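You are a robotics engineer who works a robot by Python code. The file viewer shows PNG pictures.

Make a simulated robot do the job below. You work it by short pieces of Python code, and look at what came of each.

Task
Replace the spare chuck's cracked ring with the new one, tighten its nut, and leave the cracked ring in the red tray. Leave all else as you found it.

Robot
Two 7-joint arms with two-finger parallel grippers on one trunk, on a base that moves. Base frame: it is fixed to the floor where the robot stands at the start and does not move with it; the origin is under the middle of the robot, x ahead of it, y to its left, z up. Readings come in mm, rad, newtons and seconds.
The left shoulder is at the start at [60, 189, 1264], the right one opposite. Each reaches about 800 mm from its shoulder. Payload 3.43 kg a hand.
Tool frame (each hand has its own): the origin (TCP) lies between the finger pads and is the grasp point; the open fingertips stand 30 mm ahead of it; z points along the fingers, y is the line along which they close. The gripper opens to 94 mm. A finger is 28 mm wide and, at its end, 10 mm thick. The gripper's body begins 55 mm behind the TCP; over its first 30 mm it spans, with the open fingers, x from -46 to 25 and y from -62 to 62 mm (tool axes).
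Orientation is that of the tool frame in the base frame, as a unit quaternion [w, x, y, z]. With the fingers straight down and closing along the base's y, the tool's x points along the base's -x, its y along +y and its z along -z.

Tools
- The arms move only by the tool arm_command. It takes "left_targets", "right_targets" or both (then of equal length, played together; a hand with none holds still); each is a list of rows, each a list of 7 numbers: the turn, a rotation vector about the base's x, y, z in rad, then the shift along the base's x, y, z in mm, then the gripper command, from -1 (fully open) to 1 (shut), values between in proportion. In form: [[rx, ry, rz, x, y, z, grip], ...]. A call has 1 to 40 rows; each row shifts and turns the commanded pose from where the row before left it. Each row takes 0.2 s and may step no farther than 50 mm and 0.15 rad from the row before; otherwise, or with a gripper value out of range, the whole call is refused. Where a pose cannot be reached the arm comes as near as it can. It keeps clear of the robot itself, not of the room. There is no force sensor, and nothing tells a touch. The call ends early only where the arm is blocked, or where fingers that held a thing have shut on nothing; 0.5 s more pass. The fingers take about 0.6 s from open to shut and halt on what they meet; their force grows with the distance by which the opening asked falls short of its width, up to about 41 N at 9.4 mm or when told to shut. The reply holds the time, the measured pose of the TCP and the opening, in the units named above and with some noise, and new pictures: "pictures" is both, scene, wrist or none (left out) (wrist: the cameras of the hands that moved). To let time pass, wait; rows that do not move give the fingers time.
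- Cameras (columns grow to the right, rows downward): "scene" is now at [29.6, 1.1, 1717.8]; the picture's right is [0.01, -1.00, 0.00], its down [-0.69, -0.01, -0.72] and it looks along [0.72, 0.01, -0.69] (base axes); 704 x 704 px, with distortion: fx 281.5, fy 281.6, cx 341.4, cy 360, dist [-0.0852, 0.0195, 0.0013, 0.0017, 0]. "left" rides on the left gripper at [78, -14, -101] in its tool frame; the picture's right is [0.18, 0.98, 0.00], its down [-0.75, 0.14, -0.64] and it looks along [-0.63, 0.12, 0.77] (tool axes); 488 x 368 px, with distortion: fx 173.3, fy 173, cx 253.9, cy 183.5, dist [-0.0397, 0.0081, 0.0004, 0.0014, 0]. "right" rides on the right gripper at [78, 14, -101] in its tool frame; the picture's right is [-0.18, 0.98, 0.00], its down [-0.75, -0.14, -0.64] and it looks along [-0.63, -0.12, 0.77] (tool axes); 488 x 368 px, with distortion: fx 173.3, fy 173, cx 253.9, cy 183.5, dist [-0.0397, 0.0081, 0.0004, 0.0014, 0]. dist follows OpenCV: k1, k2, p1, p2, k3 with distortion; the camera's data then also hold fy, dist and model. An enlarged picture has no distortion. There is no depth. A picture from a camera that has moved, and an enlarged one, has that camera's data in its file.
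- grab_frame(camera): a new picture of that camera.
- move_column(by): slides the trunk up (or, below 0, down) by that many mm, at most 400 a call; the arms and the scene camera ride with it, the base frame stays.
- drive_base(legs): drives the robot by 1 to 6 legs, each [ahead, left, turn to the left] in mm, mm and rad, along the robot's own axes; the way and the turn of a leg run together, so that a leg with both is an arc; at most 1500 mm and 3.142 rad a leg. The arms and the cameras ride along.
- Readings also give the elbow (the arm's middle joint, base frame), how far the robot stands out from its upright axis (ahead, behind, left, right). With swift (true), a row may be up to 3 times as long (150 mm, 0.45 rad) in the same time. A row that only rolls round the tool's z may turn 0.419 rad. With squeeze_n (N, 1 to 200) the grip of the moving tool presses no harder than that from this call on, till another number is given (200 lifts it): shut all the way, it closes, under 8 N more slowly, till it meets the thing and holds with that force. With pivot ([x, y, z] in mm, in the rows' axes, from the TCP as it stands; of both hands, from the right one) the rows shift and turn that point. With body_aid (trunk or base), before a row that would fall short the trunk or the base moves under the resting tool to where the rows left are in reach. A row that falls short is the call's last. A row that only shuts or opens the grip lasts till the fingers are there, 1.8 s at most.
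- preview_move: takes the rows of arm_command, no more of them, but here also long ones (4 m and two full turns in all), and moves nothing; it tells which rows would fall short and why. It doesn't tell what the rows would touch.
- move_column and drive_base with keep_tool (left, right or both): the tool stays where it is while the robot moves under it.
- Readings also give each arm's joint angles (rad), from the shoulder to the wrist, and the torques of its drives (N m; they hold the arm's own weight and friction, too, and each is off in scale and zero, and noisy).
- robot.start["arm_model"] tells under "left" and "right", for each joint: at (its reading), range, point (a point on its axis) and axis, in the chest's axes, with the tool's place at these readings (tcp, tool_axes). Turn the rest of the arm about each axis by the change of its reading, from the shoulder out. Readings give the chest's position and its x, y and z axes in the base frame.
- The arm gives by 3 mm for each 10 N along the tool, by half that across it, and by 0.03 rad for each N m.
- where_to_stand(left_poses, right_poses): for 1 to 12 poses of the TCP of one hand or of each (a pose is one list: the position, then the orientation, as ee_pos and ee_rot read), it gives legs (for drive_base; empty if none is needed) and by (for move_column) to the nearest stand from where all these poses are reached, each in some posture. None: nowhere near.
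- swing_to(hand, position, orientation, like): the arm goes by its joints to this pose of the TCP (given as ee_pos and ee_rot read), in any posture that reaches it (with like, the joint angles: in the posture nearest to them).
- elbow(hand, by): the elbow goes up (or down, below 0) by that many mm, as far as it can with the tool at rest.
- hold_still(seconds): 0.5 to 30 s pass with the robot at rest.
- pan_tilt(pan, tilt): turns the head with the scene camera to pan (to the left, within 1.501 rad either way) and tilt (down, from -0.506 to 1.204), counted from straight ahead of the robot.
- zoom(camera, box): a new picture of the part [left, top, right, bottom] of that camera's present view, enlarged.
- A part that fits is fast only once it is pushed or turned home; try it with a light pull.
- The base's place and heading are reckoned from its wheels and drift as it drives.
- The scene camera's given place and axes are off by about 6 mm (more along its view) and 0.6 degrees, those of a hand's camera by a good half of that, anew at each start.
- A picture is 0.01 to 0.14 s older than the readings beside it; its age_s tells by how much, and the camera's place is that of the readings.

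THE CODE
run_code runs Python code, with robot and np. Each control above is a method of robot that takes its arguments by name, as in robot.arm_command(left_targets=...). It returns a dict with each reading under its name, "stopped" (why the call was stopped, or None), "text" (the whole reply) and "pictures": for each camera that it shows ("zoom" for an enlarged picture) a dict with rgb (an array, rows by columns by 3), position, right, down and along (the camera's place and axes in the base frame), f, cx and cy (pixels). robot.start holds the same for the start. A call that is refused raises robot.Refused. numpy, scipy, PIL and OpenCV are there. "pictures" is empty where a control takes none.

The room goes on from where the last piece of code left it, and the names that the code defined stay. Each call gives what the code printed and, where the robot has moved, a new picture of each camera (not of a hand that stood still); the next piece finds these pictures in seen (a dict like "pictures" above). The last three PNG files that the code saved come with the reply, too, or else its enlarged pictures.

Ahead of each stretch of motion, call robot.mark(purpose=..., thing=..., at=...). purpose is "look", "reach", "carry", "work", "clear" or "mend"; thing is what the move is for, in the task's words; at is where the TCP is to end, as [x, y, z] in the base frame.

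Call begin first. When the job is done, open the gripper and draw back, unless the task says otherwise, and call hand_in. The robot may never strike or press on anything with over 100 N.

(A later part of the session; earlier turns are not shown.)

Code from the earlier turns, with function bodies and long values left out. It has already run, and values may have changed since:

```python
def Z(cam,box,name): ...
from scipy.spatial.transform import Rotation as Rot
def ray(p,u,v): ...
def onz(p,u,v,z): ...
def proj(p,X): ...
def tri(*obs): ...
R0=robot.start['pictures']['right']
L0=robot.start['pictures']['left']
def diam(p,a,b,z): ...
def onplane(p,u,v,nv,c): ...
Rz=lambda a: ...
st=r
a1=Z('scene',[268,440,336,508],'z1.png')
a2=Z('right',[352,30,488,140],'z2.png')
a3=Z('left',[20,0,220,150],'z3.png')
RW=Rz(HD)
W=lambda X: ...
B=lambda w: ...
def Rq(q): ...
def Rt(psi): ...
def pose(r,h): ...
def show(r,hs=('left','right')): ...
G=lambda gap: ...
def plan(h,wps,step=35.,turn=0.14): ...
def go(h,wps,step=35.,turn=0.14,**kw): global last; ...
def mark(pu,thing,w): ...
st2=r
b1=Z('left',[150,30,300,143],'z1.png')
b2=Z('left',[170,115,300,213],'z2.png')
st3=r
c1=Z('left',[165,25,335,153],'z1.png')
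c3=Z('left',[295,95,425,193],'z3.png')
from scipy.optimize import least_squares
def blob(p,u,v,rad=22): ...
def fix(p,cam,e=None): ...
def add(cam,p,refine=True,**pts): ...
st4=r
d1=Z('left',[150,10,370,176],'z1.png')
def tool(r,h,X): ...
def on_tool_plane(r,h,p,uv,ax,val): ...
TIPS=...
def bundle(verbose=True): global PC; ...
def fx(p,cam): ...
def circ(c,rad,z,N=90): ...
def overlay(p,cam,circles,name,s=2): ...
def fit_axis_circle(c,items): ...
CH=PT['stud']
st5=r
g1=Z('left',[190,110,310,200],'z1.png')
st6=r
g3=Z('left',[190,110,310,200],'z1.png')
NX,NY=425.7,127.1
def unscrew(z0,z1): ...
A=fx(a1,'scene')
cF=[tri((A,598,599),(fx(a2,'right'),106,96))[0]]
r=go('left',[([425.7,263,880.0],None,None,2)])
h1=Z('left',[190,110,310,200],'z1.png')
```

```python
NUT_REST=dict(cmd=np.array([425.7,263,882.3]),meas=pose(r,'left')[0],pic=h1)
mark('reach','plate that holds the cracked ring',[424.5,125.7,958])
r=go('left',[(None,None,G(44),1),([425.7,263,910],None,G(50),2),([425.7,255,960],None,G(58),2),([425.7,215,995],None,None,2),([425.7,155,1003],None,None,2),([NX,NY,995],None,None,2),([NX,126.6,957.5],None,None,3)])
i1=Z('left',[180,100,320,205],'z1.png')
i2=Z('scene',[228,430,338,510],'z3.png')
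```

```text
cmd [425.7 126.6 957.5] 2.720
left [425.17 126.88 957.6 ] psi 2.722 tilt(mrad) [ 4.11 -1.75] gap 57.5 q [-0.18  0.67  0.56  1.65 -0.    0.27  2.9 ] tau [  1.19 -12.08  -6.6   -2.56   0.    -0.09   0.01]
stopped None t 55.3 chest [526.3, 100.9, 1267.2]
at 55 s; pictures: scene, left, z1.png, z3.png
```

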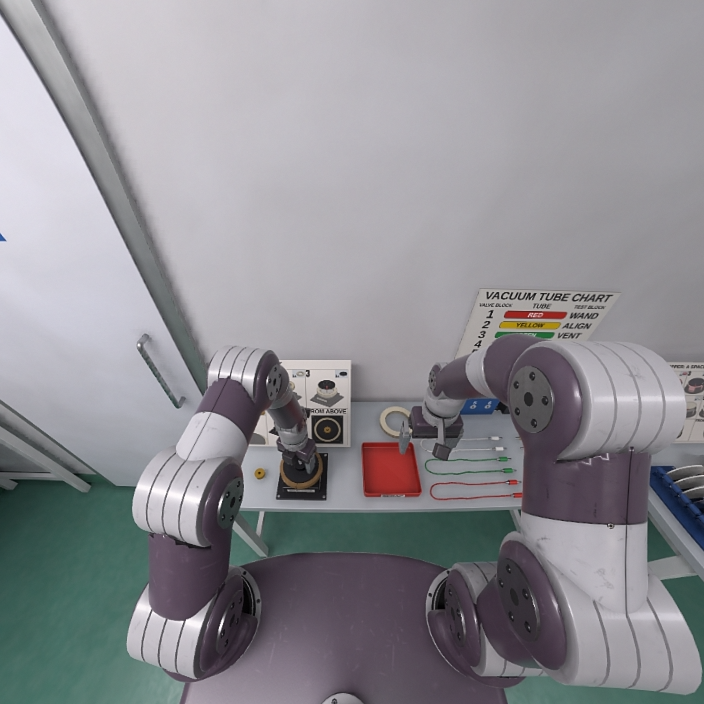

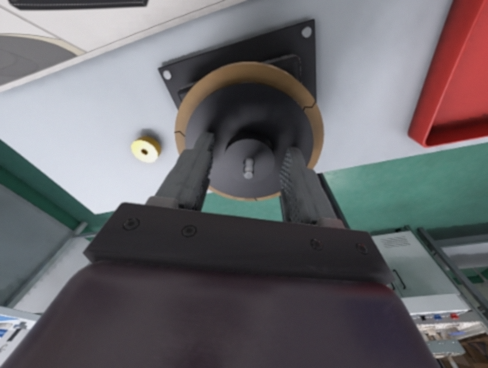

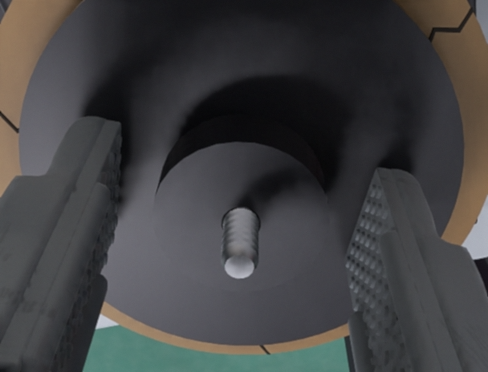

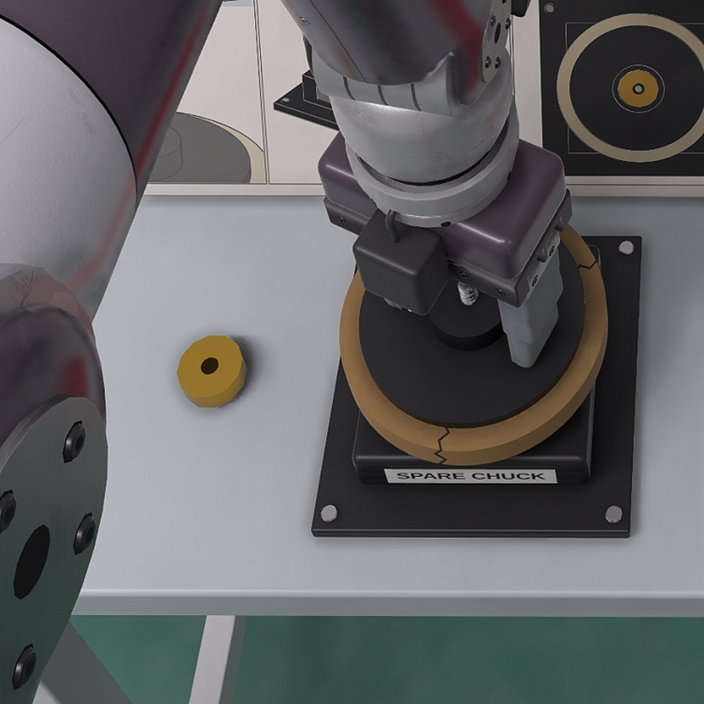

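```python
r=go('left',[(None,None,1.0,1)]);PL0=dict(r=r,near=Z('left',[180,100,320,205],'z1.png'),wide=Z('left',[140,0,360,165],'z2.png'),scene=Z('scene',[268,435,336,503],'z3.png'))
mark('carry','plate that holds the cracked ring',[425,310,1010])
r=go('left',[([NX,126.6,1000],None,None,5)]);PL1=dict(r=r,near=Z('left',[180,100,320,205],'z1.png'),wide=Z('left',[140,0,360,165],'z2.png'),scene=Z('scene',[268,435,336,503],'z3.png'))
PL1['right']=Z('right',[352,30,488,140],'z4.png')
```

```text
cmd [425.7 126.6 957.5] 2.720
left [425.09 126.83 957.8 ] psi 2.722 tilt(mrad) [ 4.11 -1.75] gap 36.7 q [-0.18  0.66  0.56  1.65 -0.    0.27  2.9 ] tau [  0.69 -12.89  -6.63  -2.14   0.08  -0.01   0.05]
stopped None t 55.9 chest [526.2, 101.0, 1267.2]
cmd [ 425.7  126.6 1000. ] 2.720
left [ 423.6   125.82 1002.  ] psi 2.720 tilt(mrad) [ 4.11 -1.76] gap 36.7 q [-0.17  0.55  0.53  1.72 -0.    0.36  2.9 ] tau [  0.06 -12.25  -7.64  -2.91  -0.02   0.03   0.07]
stopped None t 57.4 chest [526.1, 101.1, 1267.2]
at 57 s; pictures: scene, left, z2.png, z3.png, z4.png
```

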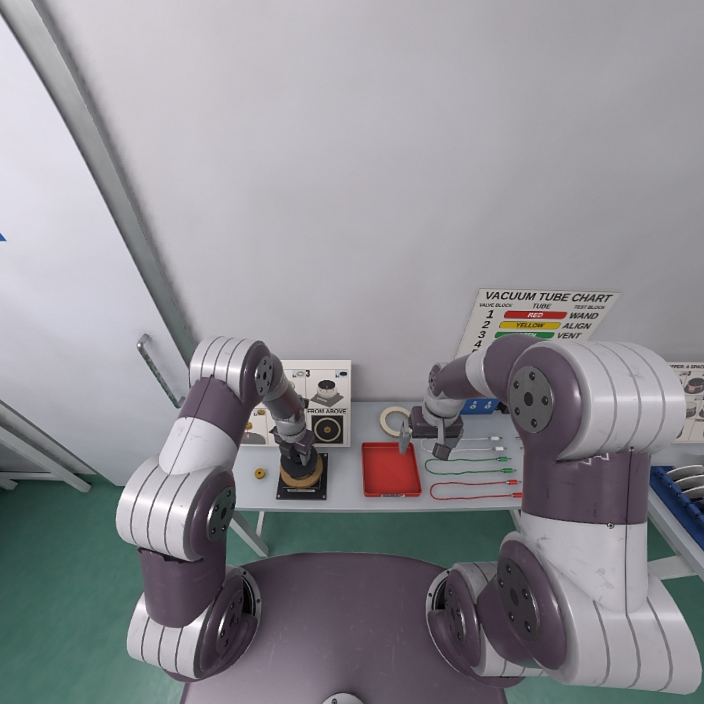

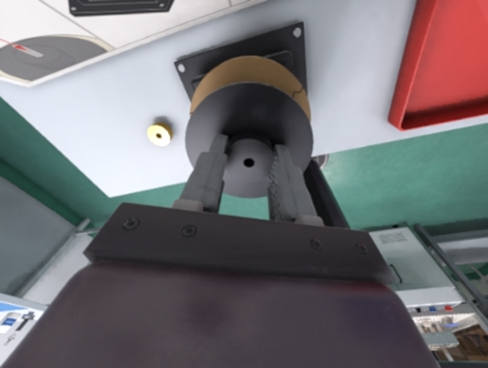

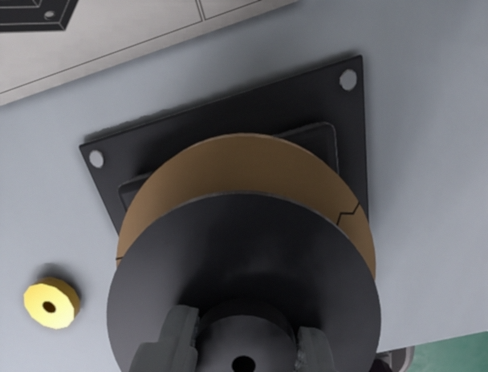

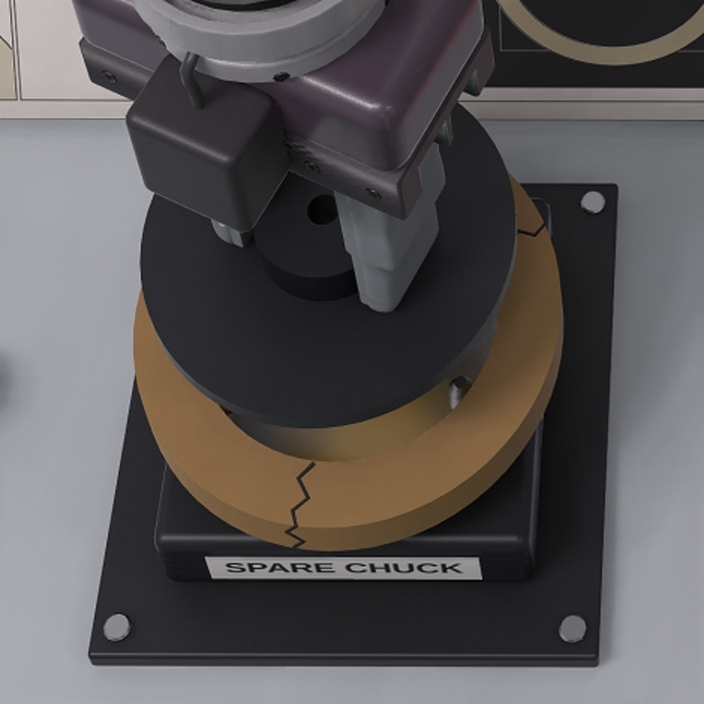

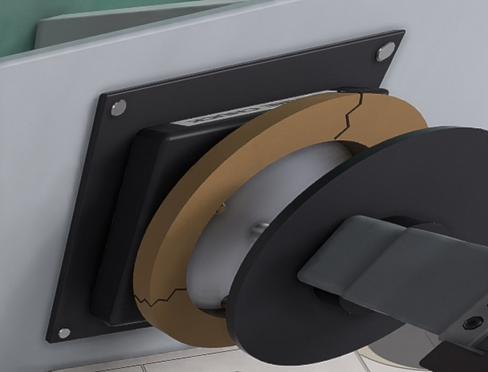

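```python
r=go('left',[([NX,132,1010],None,None,1),([NX,310,1012],None,None,5)])
j1=Z('scene',[268,435,336,503],'z1.png')
j2=Z('right',[352,30,488,140],'z2.png')
j3=Z('scene',[345,395,450,505],'z3.png')
show(r,['right'])
```

```text
cmd [ 425.7  310.  1012. ] 2.720
left [ 423.85  310.06 1013.9 ] psi 2.720 tilt(mrad) [3.99 0.24] gap 36.7 q [ 0.33  0.55  0.5   1.68 -0.    0.42  2.4 ] tau [  0.26 -13.04  -7.45  -2.97  -0.05  -0.07   0.06]
stopped None t 59.2 chest [525.9, 101.7, 1267.9]
right [ 372.59 -185.4  1147.8 ] psi 0.001 tilt(mrad) [1.93 0.53] gap 94.0 q [-0.01  0.01  0.52  1.94  0.    0.67  0.  ] tau [-1.16 -8.12 -7.29 -4.56 -0.12  0.01  0.03]
stopped None t 59.2 chest [525.9, 101.7, 1267.9]
at 59 s; pictures: scene, left, z1.png, z2.png, z3.png
```

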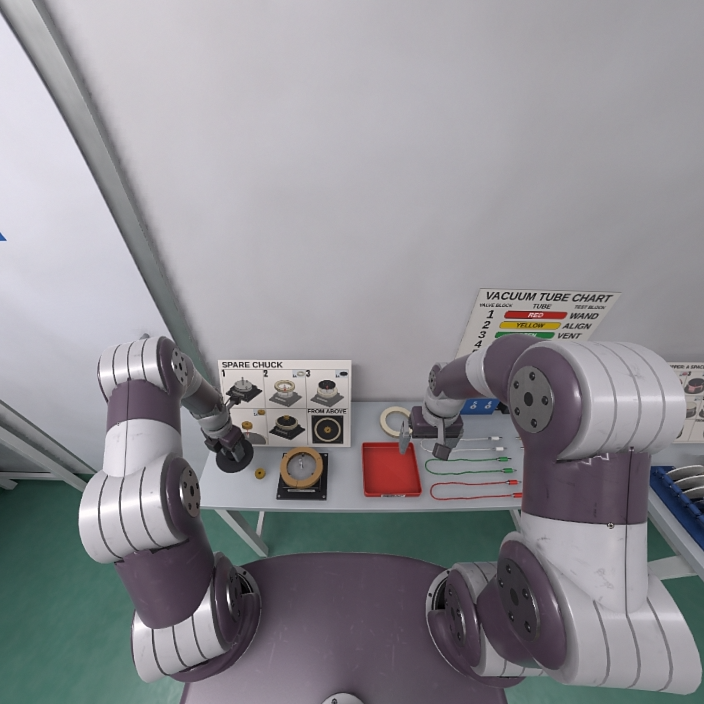

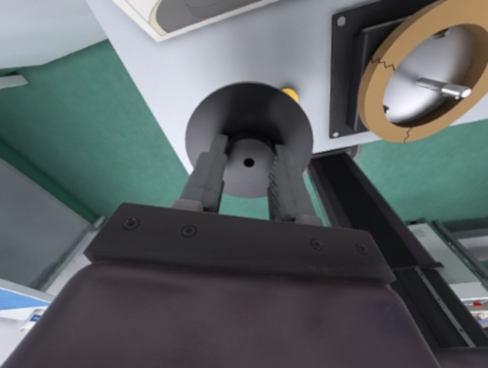

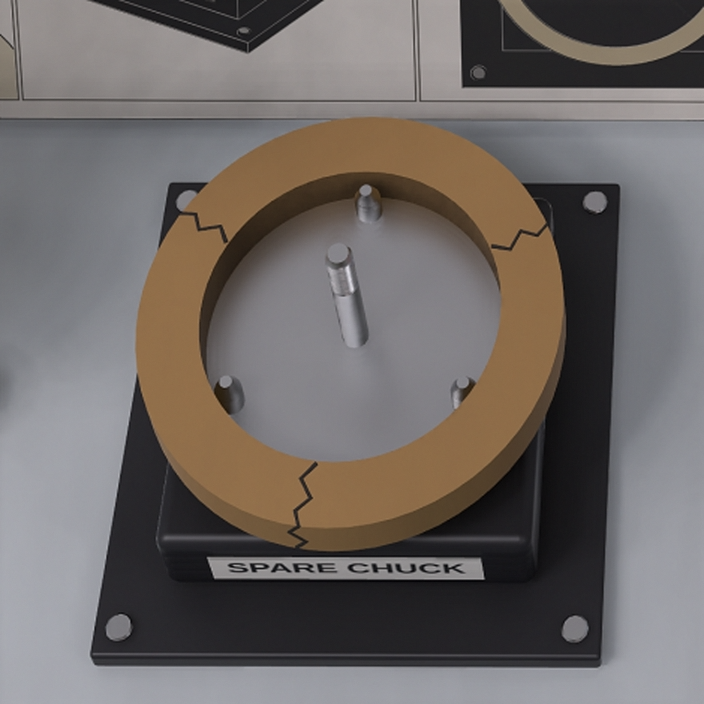

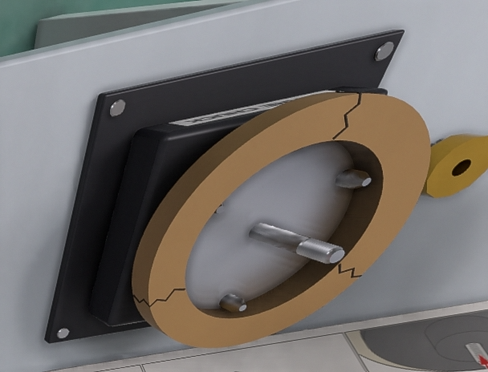

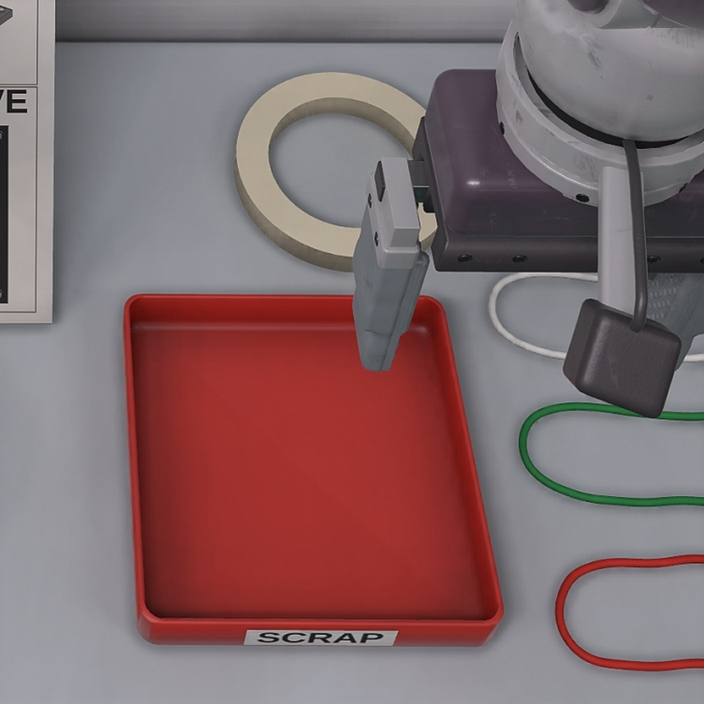

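```python
stR=r
add('scene',j1,stud=(339,253),FL=(119,628),FR=(575,628.5),BR=(595,202),BLc=(478,73))
add('right',j2,FL=(385,51),FR=(118,107.5),BR=(63,333));add('right',j2,False,stud=(337,255.5))
j4=Z('right',[205,65,365,215],'z1.png')
j5=Z('right',[170,125,340,215],'z2.png')
j6=Z('left',[310,0,488,150],'z3.png')
PT=bundle(False)
print('ring inner top',fit_axis_circle(CH,[('scene',j1,[(199,330),(365,171),(501,305),(340,462),(228,243),(491,247)]),('right',j2,[(186,289),(333,140),(383,182),(240,316)])]))
print('ring inner bottom',fit_axis_circle(CH,[('scene',j1,[(207,345),(410,202),(260,236)]),('right',j2,[(353,160),(328,232),(275,288)])]))
print('pin tips',W(tri((fx(j1,'scene'),366,190),(fx(j2,'right'),242,308))[0]),W(tri((fx(j1,'scene'),226,382),(fx(j2,'right'),366,182))[0]))
for uv in [(118,120),(100,178),(70,180),(45,262),(0,345)]: print(on_tool_plane(dict(left_ee_pos=B(NUT_REST['meas']),left_ee_rot=r['left_ee_rot']),'left',NUT_REST['pic'],uv,0,8)+[0,14.4,0])
```

```text
scene [ 0.22 -1.29 11.71  2.41 -1.17  1.83] +- [2.94 2.93 4.   3.31 3.6  3.35]
left [3.98 0.82 5.59 0.3  1.39 1.86] +- [0.51 0.57 1.05 2.75 3.05 2.41]
right [-2.54 -2.67 -3.33  1.22 -1.52 -5.12] +- [2.16 1.77 2.05 3.44 3.85 3.56]
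BL [491.61 193.12 858.34] +- [0.53 0.54 1.72]
BR [491.95  58.62 858.34] +- [0.66 0.85 1.71]
FL [357.03 192.96 858.36] +- [0.62 0.58 1.71]
FR [357.46  58.27 858.33] +- [0.91 0.67 1.72]
stud [424.53 125.67 956.25] +- [0.51 0.47 1.26]
cost 14.421289736452051 tips [ 0.16 -0.1  -0.12]
ring inner top (array([ 44.62, 919.82]), array([-0.1 ,  0.27,  0.1 ,  0.13,  0.13,  0.54, -0.05, -0.4 ,  0.09,
       -0.71]))
ring inner bottom (array([ 45.72, 901.97]), array([-0.91, -0.04,  0.98,  0.22, -1.97,  1.72]))
pin tips [464.8  125.6  916.86] [404.5  160.16 916.97]
[  8.   -11.42  36.06]
[  8.   -11.01  12.88]
[  8.   -15.77  10.65]
[  8.   -14.57 -12.92]
[  8.   -16.   -31.02]
at 59 s; pictures: z1.png, z2.png, z3.png
```

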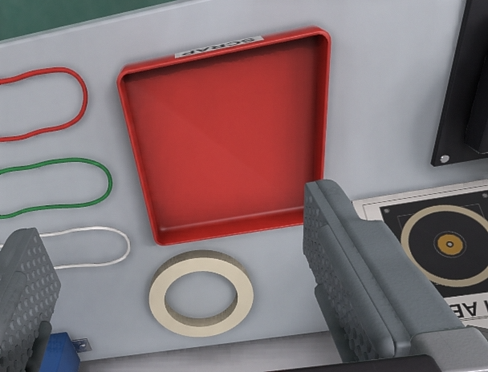

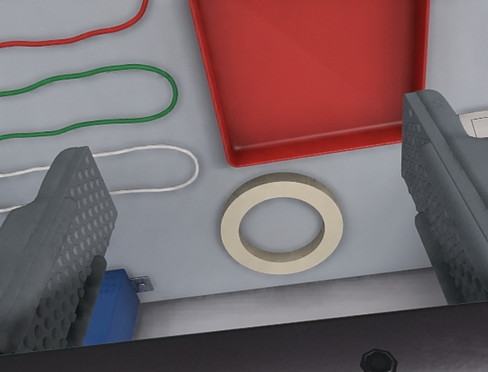

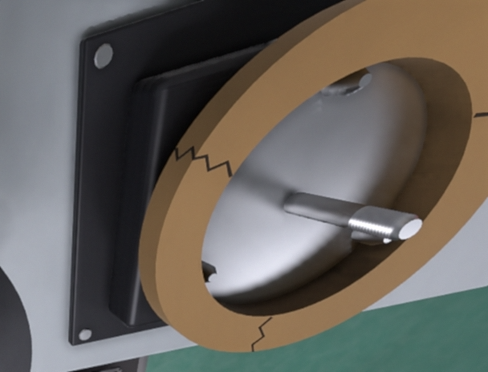

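```python
TIPS+=[('right',stR,j5,(88,147),1,-1),('right',stR,j5,(117,214),-1,-1),('right',stR,j5,(404,94),1,1),('right',stR,j5,(402,171),-1,1)]
add('left',j6,BL=(104,55),FL=(85,335));add('left',j6,False,stud=(409.5,228.5))
add('right',j4,False,BRc=(386,210),Cc=(450,244))
PT=bundle(False)
J3,J4,J5=fx(j3,'scene'),fx(j4,'right'),fx(j5,'right')
for a,b in [((127,297),None),((139,615),(329,30)),((502,618),(119,69)),((440,298),(157,244))]:
    print(W(onz(J3,*a,880)), W(tri((J3,*a),(J4,*b))[0]) if b else '')
def fit_circle(items,z):
    Pn=np.array([W(onz(p,*uv,z))[:2] for p,uvs in items for uv in uvs])
    s=least_squares(lambda x:np.linalg.norm(Pn-x[:2],axis=1)-x[2],[*Pn.mean(0),50]);return s.x
print('new ring',fit_circle([(J3,[(235,155),(262,96),(330,72),(400,93),(275,226),(345,256)])],866),fit_circle([(J5,[(221,227),(282,181),(343,225),(282,274),(240,263),(325,259)])],866),fit_circle([(J5,[(239,228),(282,196),(324,226),(282,261)])],866))
RG=53.3
def wall(c,ang,z): return np.array([c[0]+RG*np.cos(ang),c[1]+RG*np.sin(ang),z])
print(wall(CH,np.radians(-55),937))
rows,_=plan('right',[(wall(CH,np.radians(-55),1010),np.radians(35),0,1),(wall(CH,np.radians(-55),937),None,0,1),(wall(CH,np.radians(-55),1010),None,0,1),([470,-190,890],np.radians(45),0,1),([470,-190,950],None,0,1),([566,-205,950],np.pi/2,0,1),([566,-205,883],None,0,1),([550,-205,990],None,0,1),([371,126,1010],None,0,1),([371,126,937],None,0,1)])
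print(robot.preview_move(right_targets=rows)['text'])
```

```text
scene [-0.22 -0.53 14.07  2.59 -1.52  1.62] +- [2.87 2.73 2.66 3.2  3.44 3.15]
left [3.87 0.9  5.65 0.79 1.76 1.58] +- [0.45 0.55 0.91 2.39 2.62 2.05]
right [-1.4  -3.55 -3.22 -0.24 -1.42 -4.35] +- [0.6  0.68 1.19 3.03 2.95 2.37]
BL [491.27 193.21 859.2 ] +- [0.44 0.43 1.27]
BR [491.75  59.13 859.18] +- [0.59 0.57 1.26]
FL [357.22 192.94 859.21] +- [0.5  0.49 1.26]
FR [357.69  58.72 859.18] +- [0.64 0.57 1.27]
stud [424.49 125.92 956.71] +- [0.43 0.39 1.03]
cost 15.722497440808343 tips [ 0.11 -0.11 -0.16]
[525.23 -61.58 880.  ] 
[361.98 -59.36 880.  ] [362.24 -60.05 876.69]
[ 361.67 -227.26  880.  ] [ 353.43 -220.83  902.14]
[ 525.59 -227.85  880.  ] [ 520.32 -225.39  887.44]
new ring [ 621.29 -192.21   62.61] [ 621.01 -191.79   62.59] [ 619.73 -191.98   43.67]
[455.08  82.   937.  ]
every row is in reach
at 59 s; pictures: scene
```

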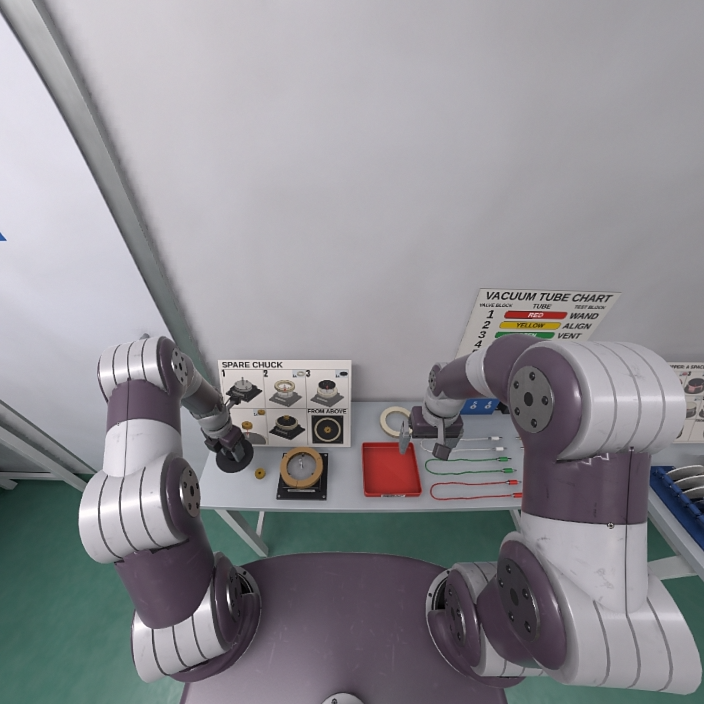

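```python
RG=53.0;CH=np.array([424.5,125.8,956.4])
pg=wall(CH,-np.pi/4,937)
mark('reach','cracked ring',pg)
r=go('right',[([430,-20,1070],0.55,G(55),6),([pg[0]-3,pg[1]-14,1010],np.pi/4,G(38),4),([pg[0],pg[1],966],None,None,3)])
stR2=r
k1=Z('right',[190,0,410,200],'z1.png')
k2=Z('scene',[268,435,336,503],'z2.png')
k3=Z('left',[310,0,488,150],'z3.png')
```

```text
cmd [461.98  88.32 966.  ] 0.785
right [461.11  86.29 968.9 ] psi 0.788 tilt(mrad) [-0.34 -2.81] gap 37.9 q [-0.61  0.9   0.43  1.16  0.    0.64 -0.18] tau [ -0.72 -16.56  -8.65  -4.19  -0.09   0.01  -0.01]
stopped None t 62.9 chest [527.5, 102.4, 1268.5]
at 63 s; pictures: scene, right, z1.png, z2.png, z3.png
```

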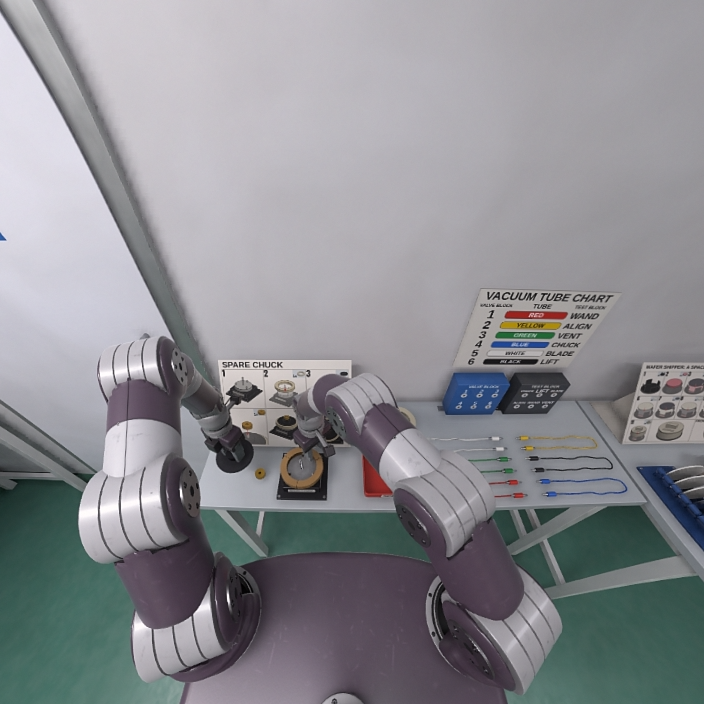

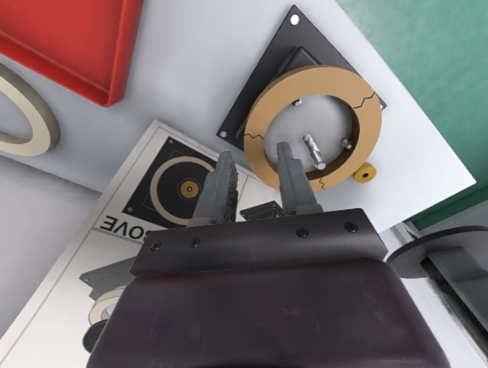

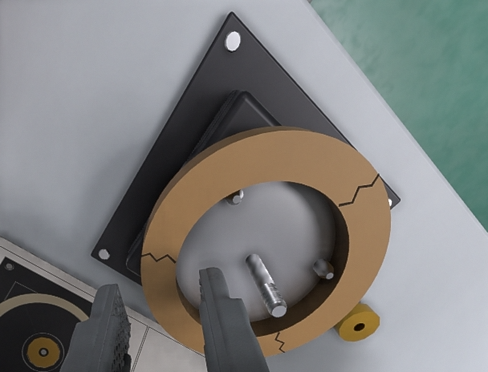

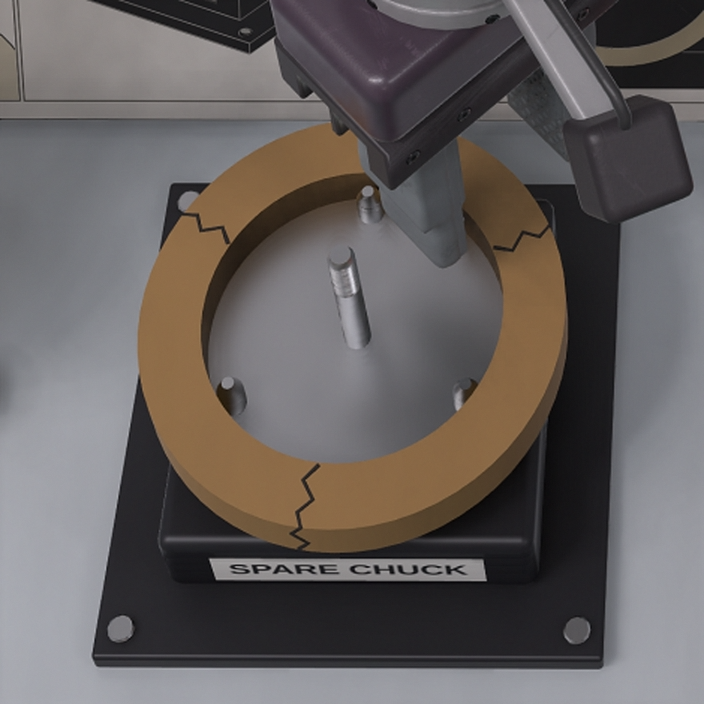

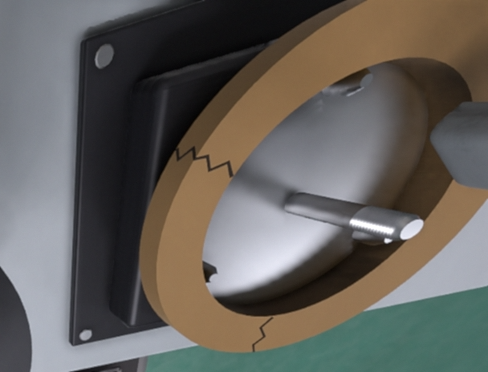

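```python
print(proj(fx(k1,'right'),[B(PT[k]) for k in ('FR','BR','stud','Cc','BRc')]))
add('right',k1,FR=(233,41.5),BR=(104,254));add('right',k1,False,stud=(279,311),Cc=(43.5,351.5),BRc=(8.5,267))
k4=Z('right',[200,125,320,215],'z2.png')
PT=bundle(False);print(PC[tuple(k1['position'])])
cs=[(CH,3,956.4),(CH,44.6,920.3),(CH,63.2,920.3),(CH,63.2,904.5),(CH,44.6,904.5),(CH,4,904.5)]
overlay(k1,'right',cs,'z1.png',2)
```

```text
[[234.49  38.58]
 [104.13 253.86]
 [281.09 311.01]
 [ 43.48 352.51]
 [  8.75 265.91]]
scene [-0.37 -0.63 13.99  2.59 -1.3   1.38] +- [2.81 2.65 2.57 3.12 3.36 3.03]
left [3.84 0.88 5.64 0.74 2.2  1.22] +- [0.45 0.55 0.86 2.34 2.54 1.98]
right [-1.12 -3.54 -3.82 -0.61 -2.8  -4.36] +- [0.52 0.64 0.96 2.79 2.45 2.1 ]
BL [491.37 193.2  859.01] +- [0.42 0.41 1.09]
BR [491.92  59.   858.98] +- [0.52 0.49 1.08]
FL [357.3  192.86 859.04] +- [0.45 0.46 1.07]
FR [357.82  58.63 858.97] +- [0.54 0.5  1.09]
stud [424.59 125.85 956.61] +- [0.36 0.34 0.89]
cost 16.987673629964817 tips [ 0.12 -0.04 -0.15]
[ 0.2   0.01 -0.18  0.1   0.52  0.27]
at 63 s; pictures: z2.png, z1.png
```

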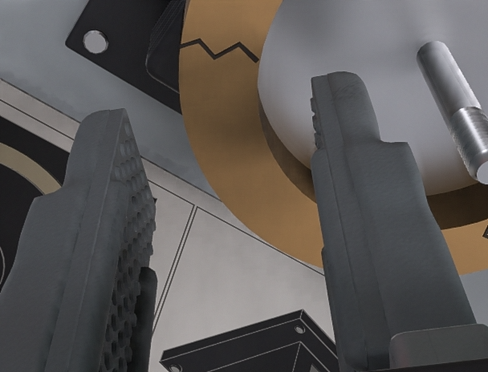

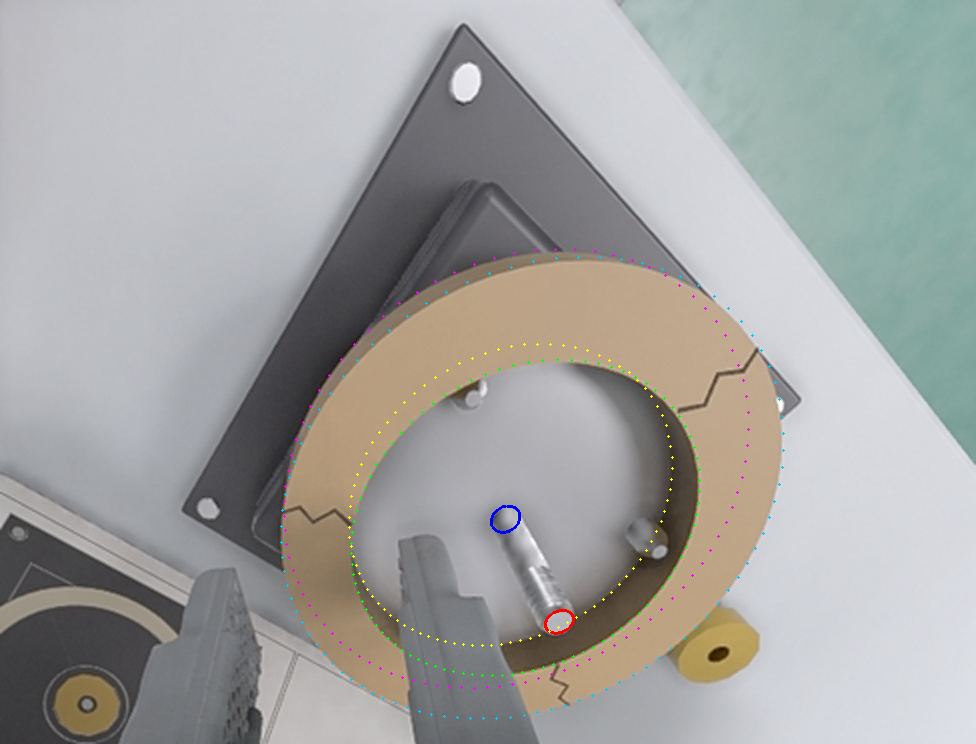

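```python
OFFR=np.array([0.9,1.7,-2.0])
r=go('right',[(pg+OFFR,None,None,3)])
k1b=Z('right',[190,0,440,230],'z1.png')
overlay(k1b,'right',cs,'z1.png',2)
print(tool(r,'right',B([*CH[:2],920.3])))
```

```text
cmd [462.88  90.02 935.  ] 0.785
right [461.59  88.21 936.5 ] psi 0.788 tilt(mrad) [-0.34 -2.81] gap 37.9 q [-0.61  0.99  0.43  1.1   0.    0.61 -0.18] tau [ -0.69 -17.47  -8.56  -3.93  -0.08  -0.06  -0.06]
stopped None t 63.9 chest [527.6, 102.5, 1268.5]
[-0.44 52.77 16.29]
at 64 s; pictures: scene, right, z1.png
```

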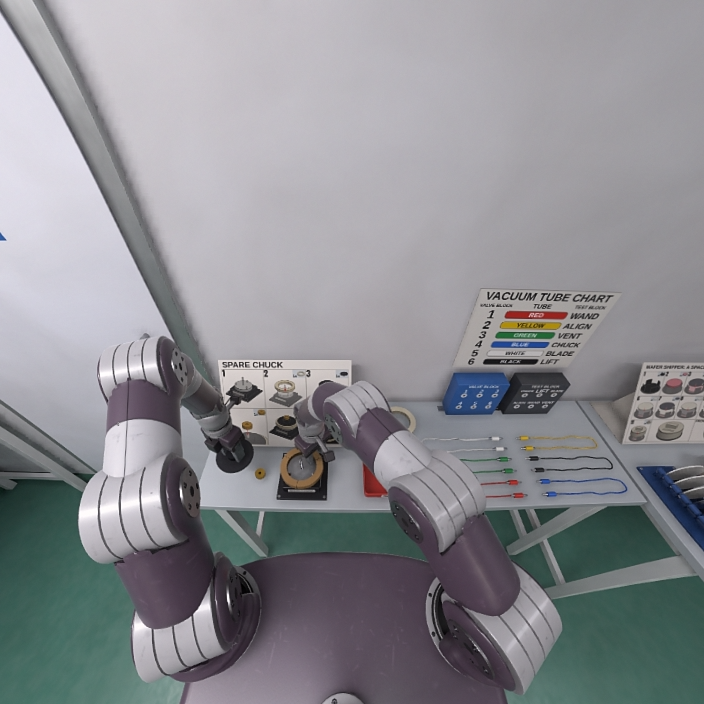

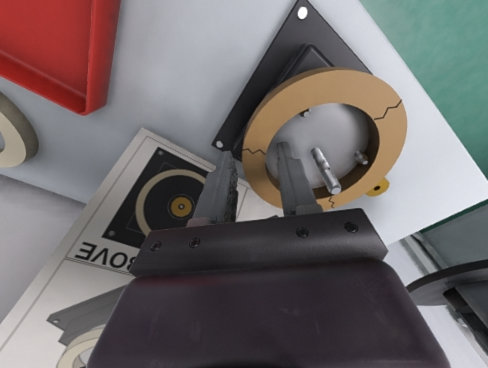

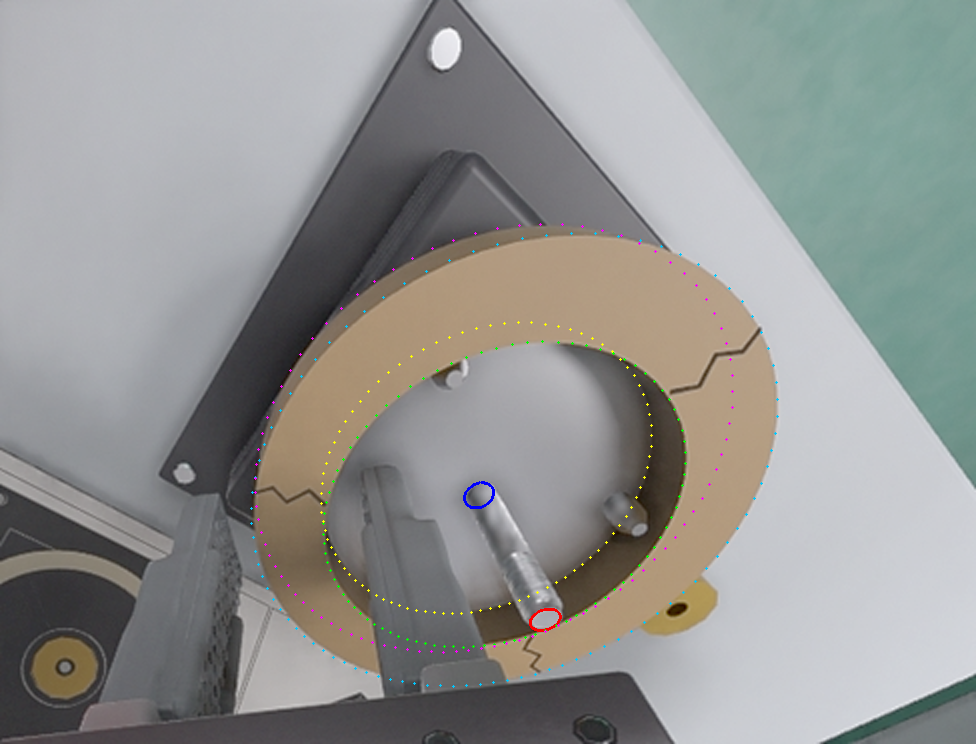

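```python
r=go('right',[(None,None,1.0,1)])
mark('carry','cracked ring',[479,-179,886])
r=go('right',[(pg+OFFR+[0,0,16],None,None,3),(pg+OFFR+[0,0,70],None,None,3)])
stR3=r
m1=Z('right',[190,0,440,230],'z1.png')
m2=Z('scene',[258,425,346,513],'z2.png')
m3=Z('left',[310,0,488,150],'z3.png')
dz=pose(r,'right')[0]-np.array([461.59,88.21,936.5]);c2_=CH+dz
overlay(m1,'right',[(CH,3,956.4),(c2_,44.6,920.3+dz[2]),(c2_,63.2,920.3+dz[2]),(c2_,63.2,904.5+dz[2]),(c2_,44.6,904.5+dz[2])],'z1.png',2)
```

```text
cmd [462.88  90.02 935.  ] 0.785
right [461.9   88.28 936.7 ] psi 0.788 tilt(mrad) [0. 0.] gap 19.5 q [-0.61  0.99  0.43  1.1   0.    0.62 -0.18] tau [ -0.87 -16.78  -8.61  -4.25  -0.07   0.13  -0.02]
stopped None t 64.5 chest [527.6, 102.4, 1268.5]
cmd [ 462.88   90.02 1005.  ] 0.785
right [ 460.54   88.98 1008.7 ] psi 0.788 tilt(mrad) [0. 0.] gap 19.5 q [-0.61  0.82  0.41  1.19 -0.    0.71 -0.18] tau [ -0.98 -16.55  -9.44  -5.38  -0.06  -0.01   0.  ]
stopped None t 66.2 chest [527.4, 102.4, 1268.5]
at 66 s; pictures: scene, right, z2.png, z3.png, z1.png
```

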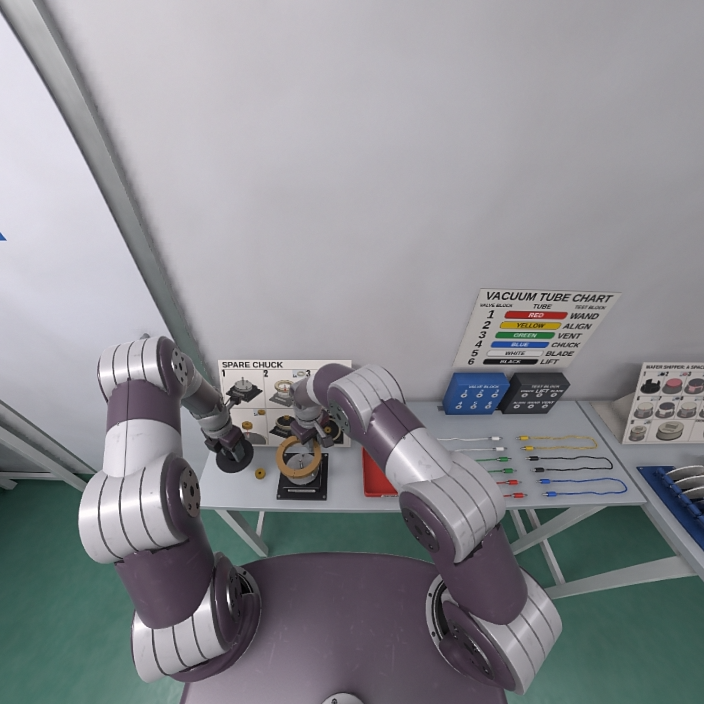

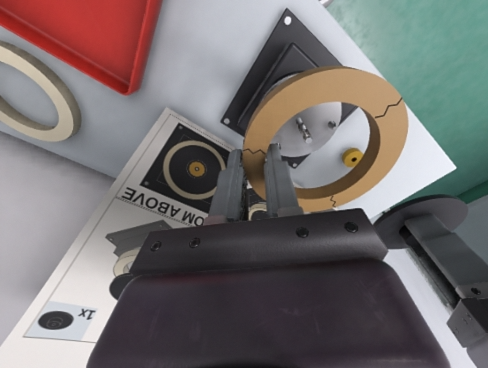

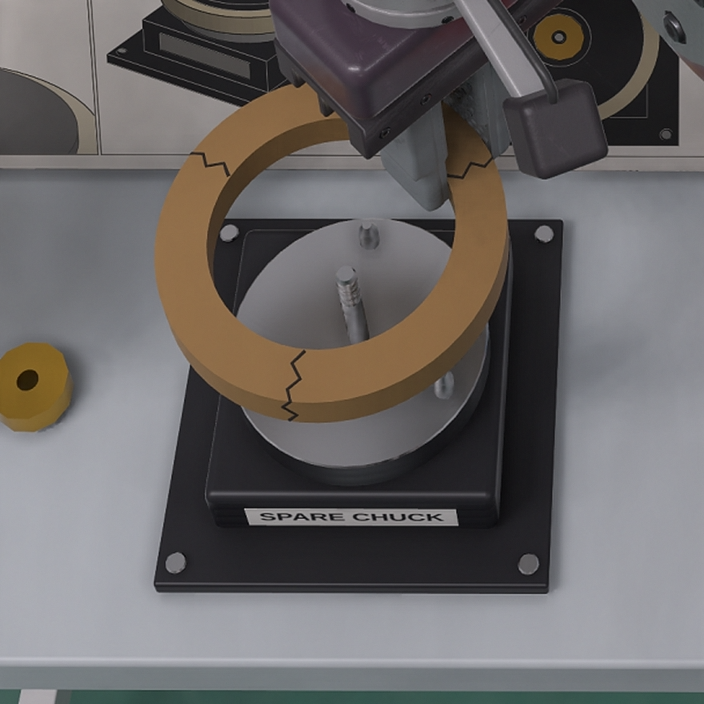

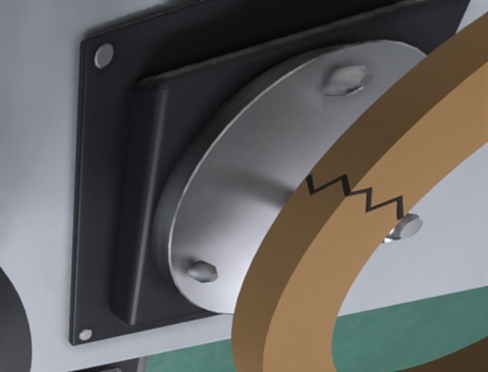

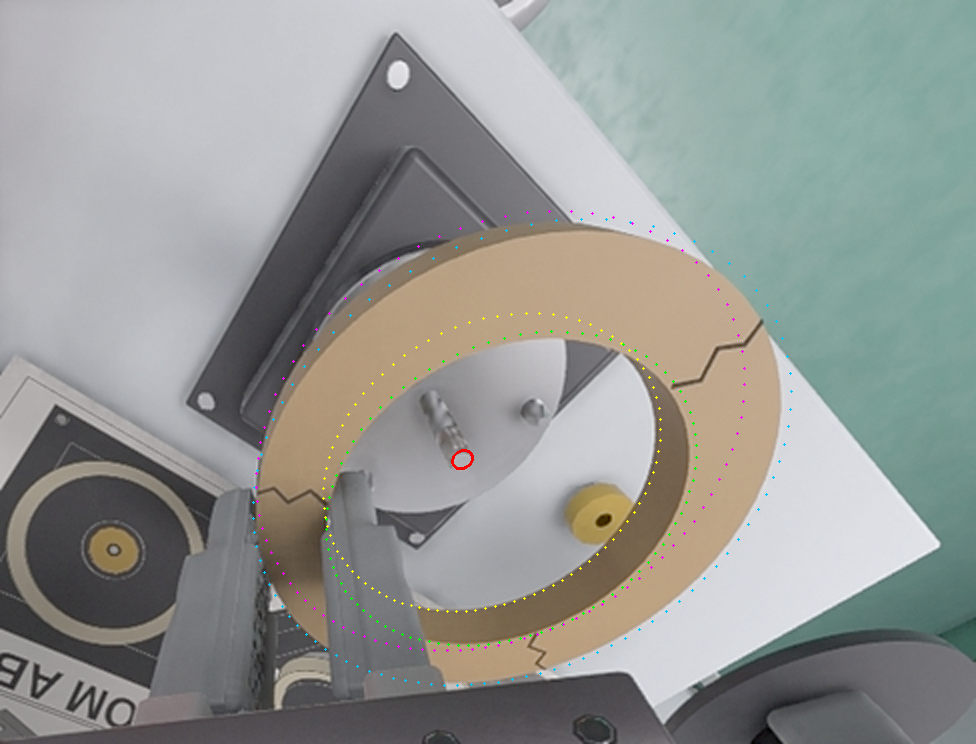

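```python
CAMT={}
for h,pp in (('left',L0),('right',R0)):
    Rt0=Rq(robot.start[h+'_ee_rot']);CAMT[h]=(Rt0.T@(pp['position']-np.array(robot.start[h+'_ee_pos'])),Rt0.T@np.stack([pp['right'],pp['down'],pp['along']],1))
print(CAMT)
def tcp_pic(p,h):
    R=np.stack([p['right'],p['down'],p['along']],1)@CAMT[h][1].T
    return W(p['position']-R@CAMT[h][0]),R
print(tcp_pic(m1,'right')[0],tcp_pic(k1b,'right')[0],tcp_pic(k1,'right')[0],tcp_pic(PL1['wide'],'left')[0],tcp_pic(PL0['wide'],'left')[0])
pt=np.array([478.5,-179,0])+OFFR
r=go('right',[([466,-30,1003],None,None,4),([474,-130,985],None,None,3),([pt[0],pt[1]+4,952],None,None,2),([pt[0],pt[1],918],None,None,2)])
m4=Z('right',[170,0,470,230],'z1.png')
m5=Z('scene',[345,395,450,505],'z2.png')
print(tcp_pic(m4,'right')[0])
```

```text
{'left': (array([  79.3 ,  -14.6 , -100.58]), array([[ 0.18, -0.75, -0.63],
       [ 0.98,  0.14,  0.12],
       [ 0.  , -0.64,  0.76]])), 'right': (array([  76.23,   13.95, -101.9 ]), array([[-0.18, -0.75, -0.63],
       [ 0.98, -0.14, -0.12],
       [ 0.  , -0.64,  0.77]]))}
[ 460.9    89.68 1007.21] [459.75  88.02 936.36] [459.17  86.72 967.37] [ 422.45  126.49 1000.68] [423.72 126.63 956.7 ]
cmd [ 479.4 -177.3  918. ] 0.785
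right [ 475.67 -179.69  919.2 ] psi 0.788 tilt(mrad) [-1.58 -1.23] gap 19.5 q [-0.02  0.82  0.61  1.34  0.    0.37 -0.77] tau [ -0.85 -15.85  -8.13  -3.12  -0.03   0.15  -0.02]
stopped None t 68.9 chest [527.9, 101.6, 1267.0]
[ 476.06 -179.8   917.99]
at 69 s; pictures: scene, right, z1.png, z2.png
```

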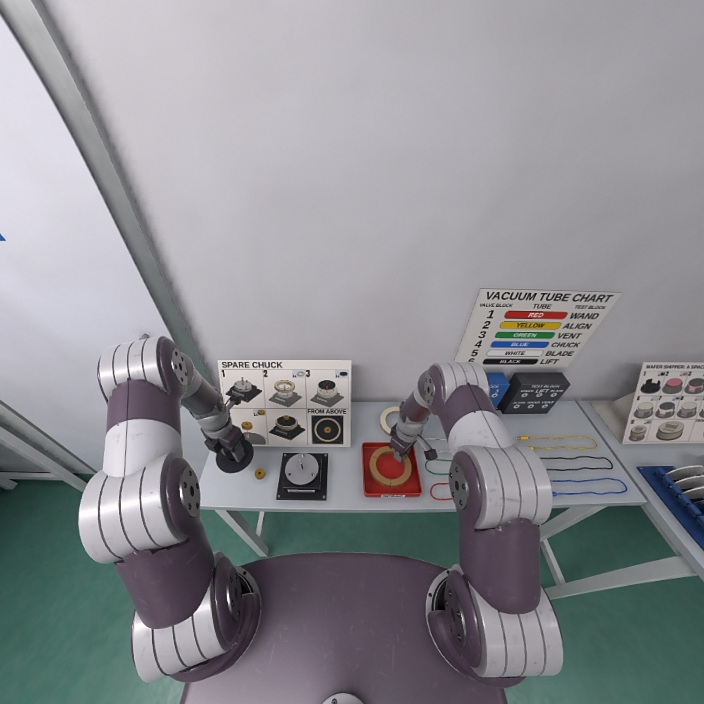

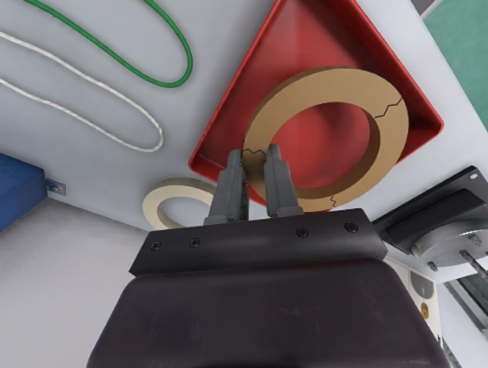

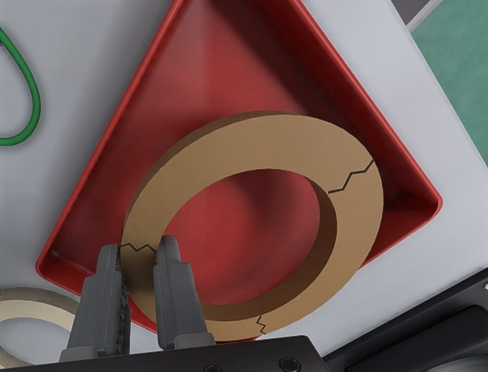

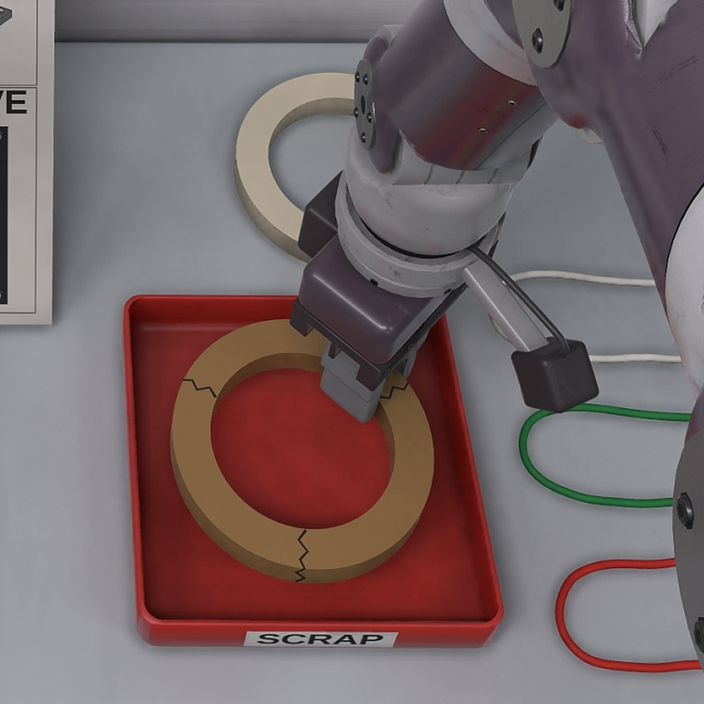

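```python
r=go('right',[([pt[0]+2,pt[1],892],None,None,2),([pt[0]+2,pt[1],882.5],None,None,3)])
m4b=Z('right',[170,0,470,230],'z1.png')
for h,lst in (('left',[(robot.start,L0),(st,a3),(st2,b1),(st3,c1),(st4,d1),(st5,g1),(st6,g3),(PL0['r'],PL0['wide']),(PL1['r'],PL1['wide']),(stR,j6)]),('right',[(robot.start,R0),(st,a2),(stR,j2),(stR2,k1),(stR3,m1),(r,m4b)])):
    T=[];Rs=[]
    for rr,pp in lst:
        Rt0=Rq(rr[h+'_ee_rot']);T.append(Rt0.T@(pp['position']-np.array(rr[h+'_ee_pos'])));Rs.append(Rt0.T@np.stack([pp['right'],pp['down'],pp['along']],1))
    Rm=Rot.from_matrix(np.array(Rs)).mean()
    print(h,np.hstack([np.array(T),1000*(Rot.from_matrix(np.array(Rs))*Rm.inv()).as_rotvec()]),np.mean(T,0))
    CAMT[h]=(np.array([78,-14 if h=='left' else 14,-101.]),Rm.as_matrix())
```

```text
cmd [ 481.4 -177.3  882.5] 0.785
right [ 479.13 -179.25  886.6 ] psi 0.788 tilt(mrad) [0. 0.] gap 19.5 q [-0.02  0.93  0.6   1.26  0.    0.35 -0.77] tau [ -0.3  -13.74  -7.09  -3.52  -0.22  -0.17   0.04]
stopped None t 70.0 chest [527.8, 101.8, 1267.1]
left [[  79.3   -14.6  -100.58    0.98   -2.84    0.44]
 [  77.35  -14.51  -99.74    0.38    1.39    1.08]
 [  78.83  -14.91 -100.01    0.61   -1.38    2.74]
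 [  76.94  -14.92 -100.08   -1.17    0.79   -0.46]
 [  76.57  -15.04  -99.74    2.1     0.51    0.13]
 [  78.07  -15.04 -100.25   -1.86    1.8    -0.28]
 [  76.87  -14.12  -99.65   -1.13   -0.59   -1.48]
 [  77.8   -13.97  -99.75   -0.31    0.65    0.62]
 [  77.81  -15.12  -99.35   -0.48   -1.36   -2.53]
 [  76.83  -14.47  -99.3     0.89    1.04   -0.26]] [ 77.64 -14.67 -99.85]
right [[  76.23   13.95 -101.9    -0.33    1.18   -1.62]
 [  78.23   14.07 -102.65   -0.71   -0.73    1.44]
 [  76.82   14.15 -101.56   -0.77   -0.37    1.86]
 [  77.41   15.81 -100.25    1.05   -0.07   -0.92]
 [  75.57   14.39 -100.3     0.9     0.08   -0.57]
 [  76.25   13.74 -100.2    -0.14   -0.08   -0.18]] [  76.75   14.35 -101.14]
at 70 s; pictures: scene, right, z1.png
```

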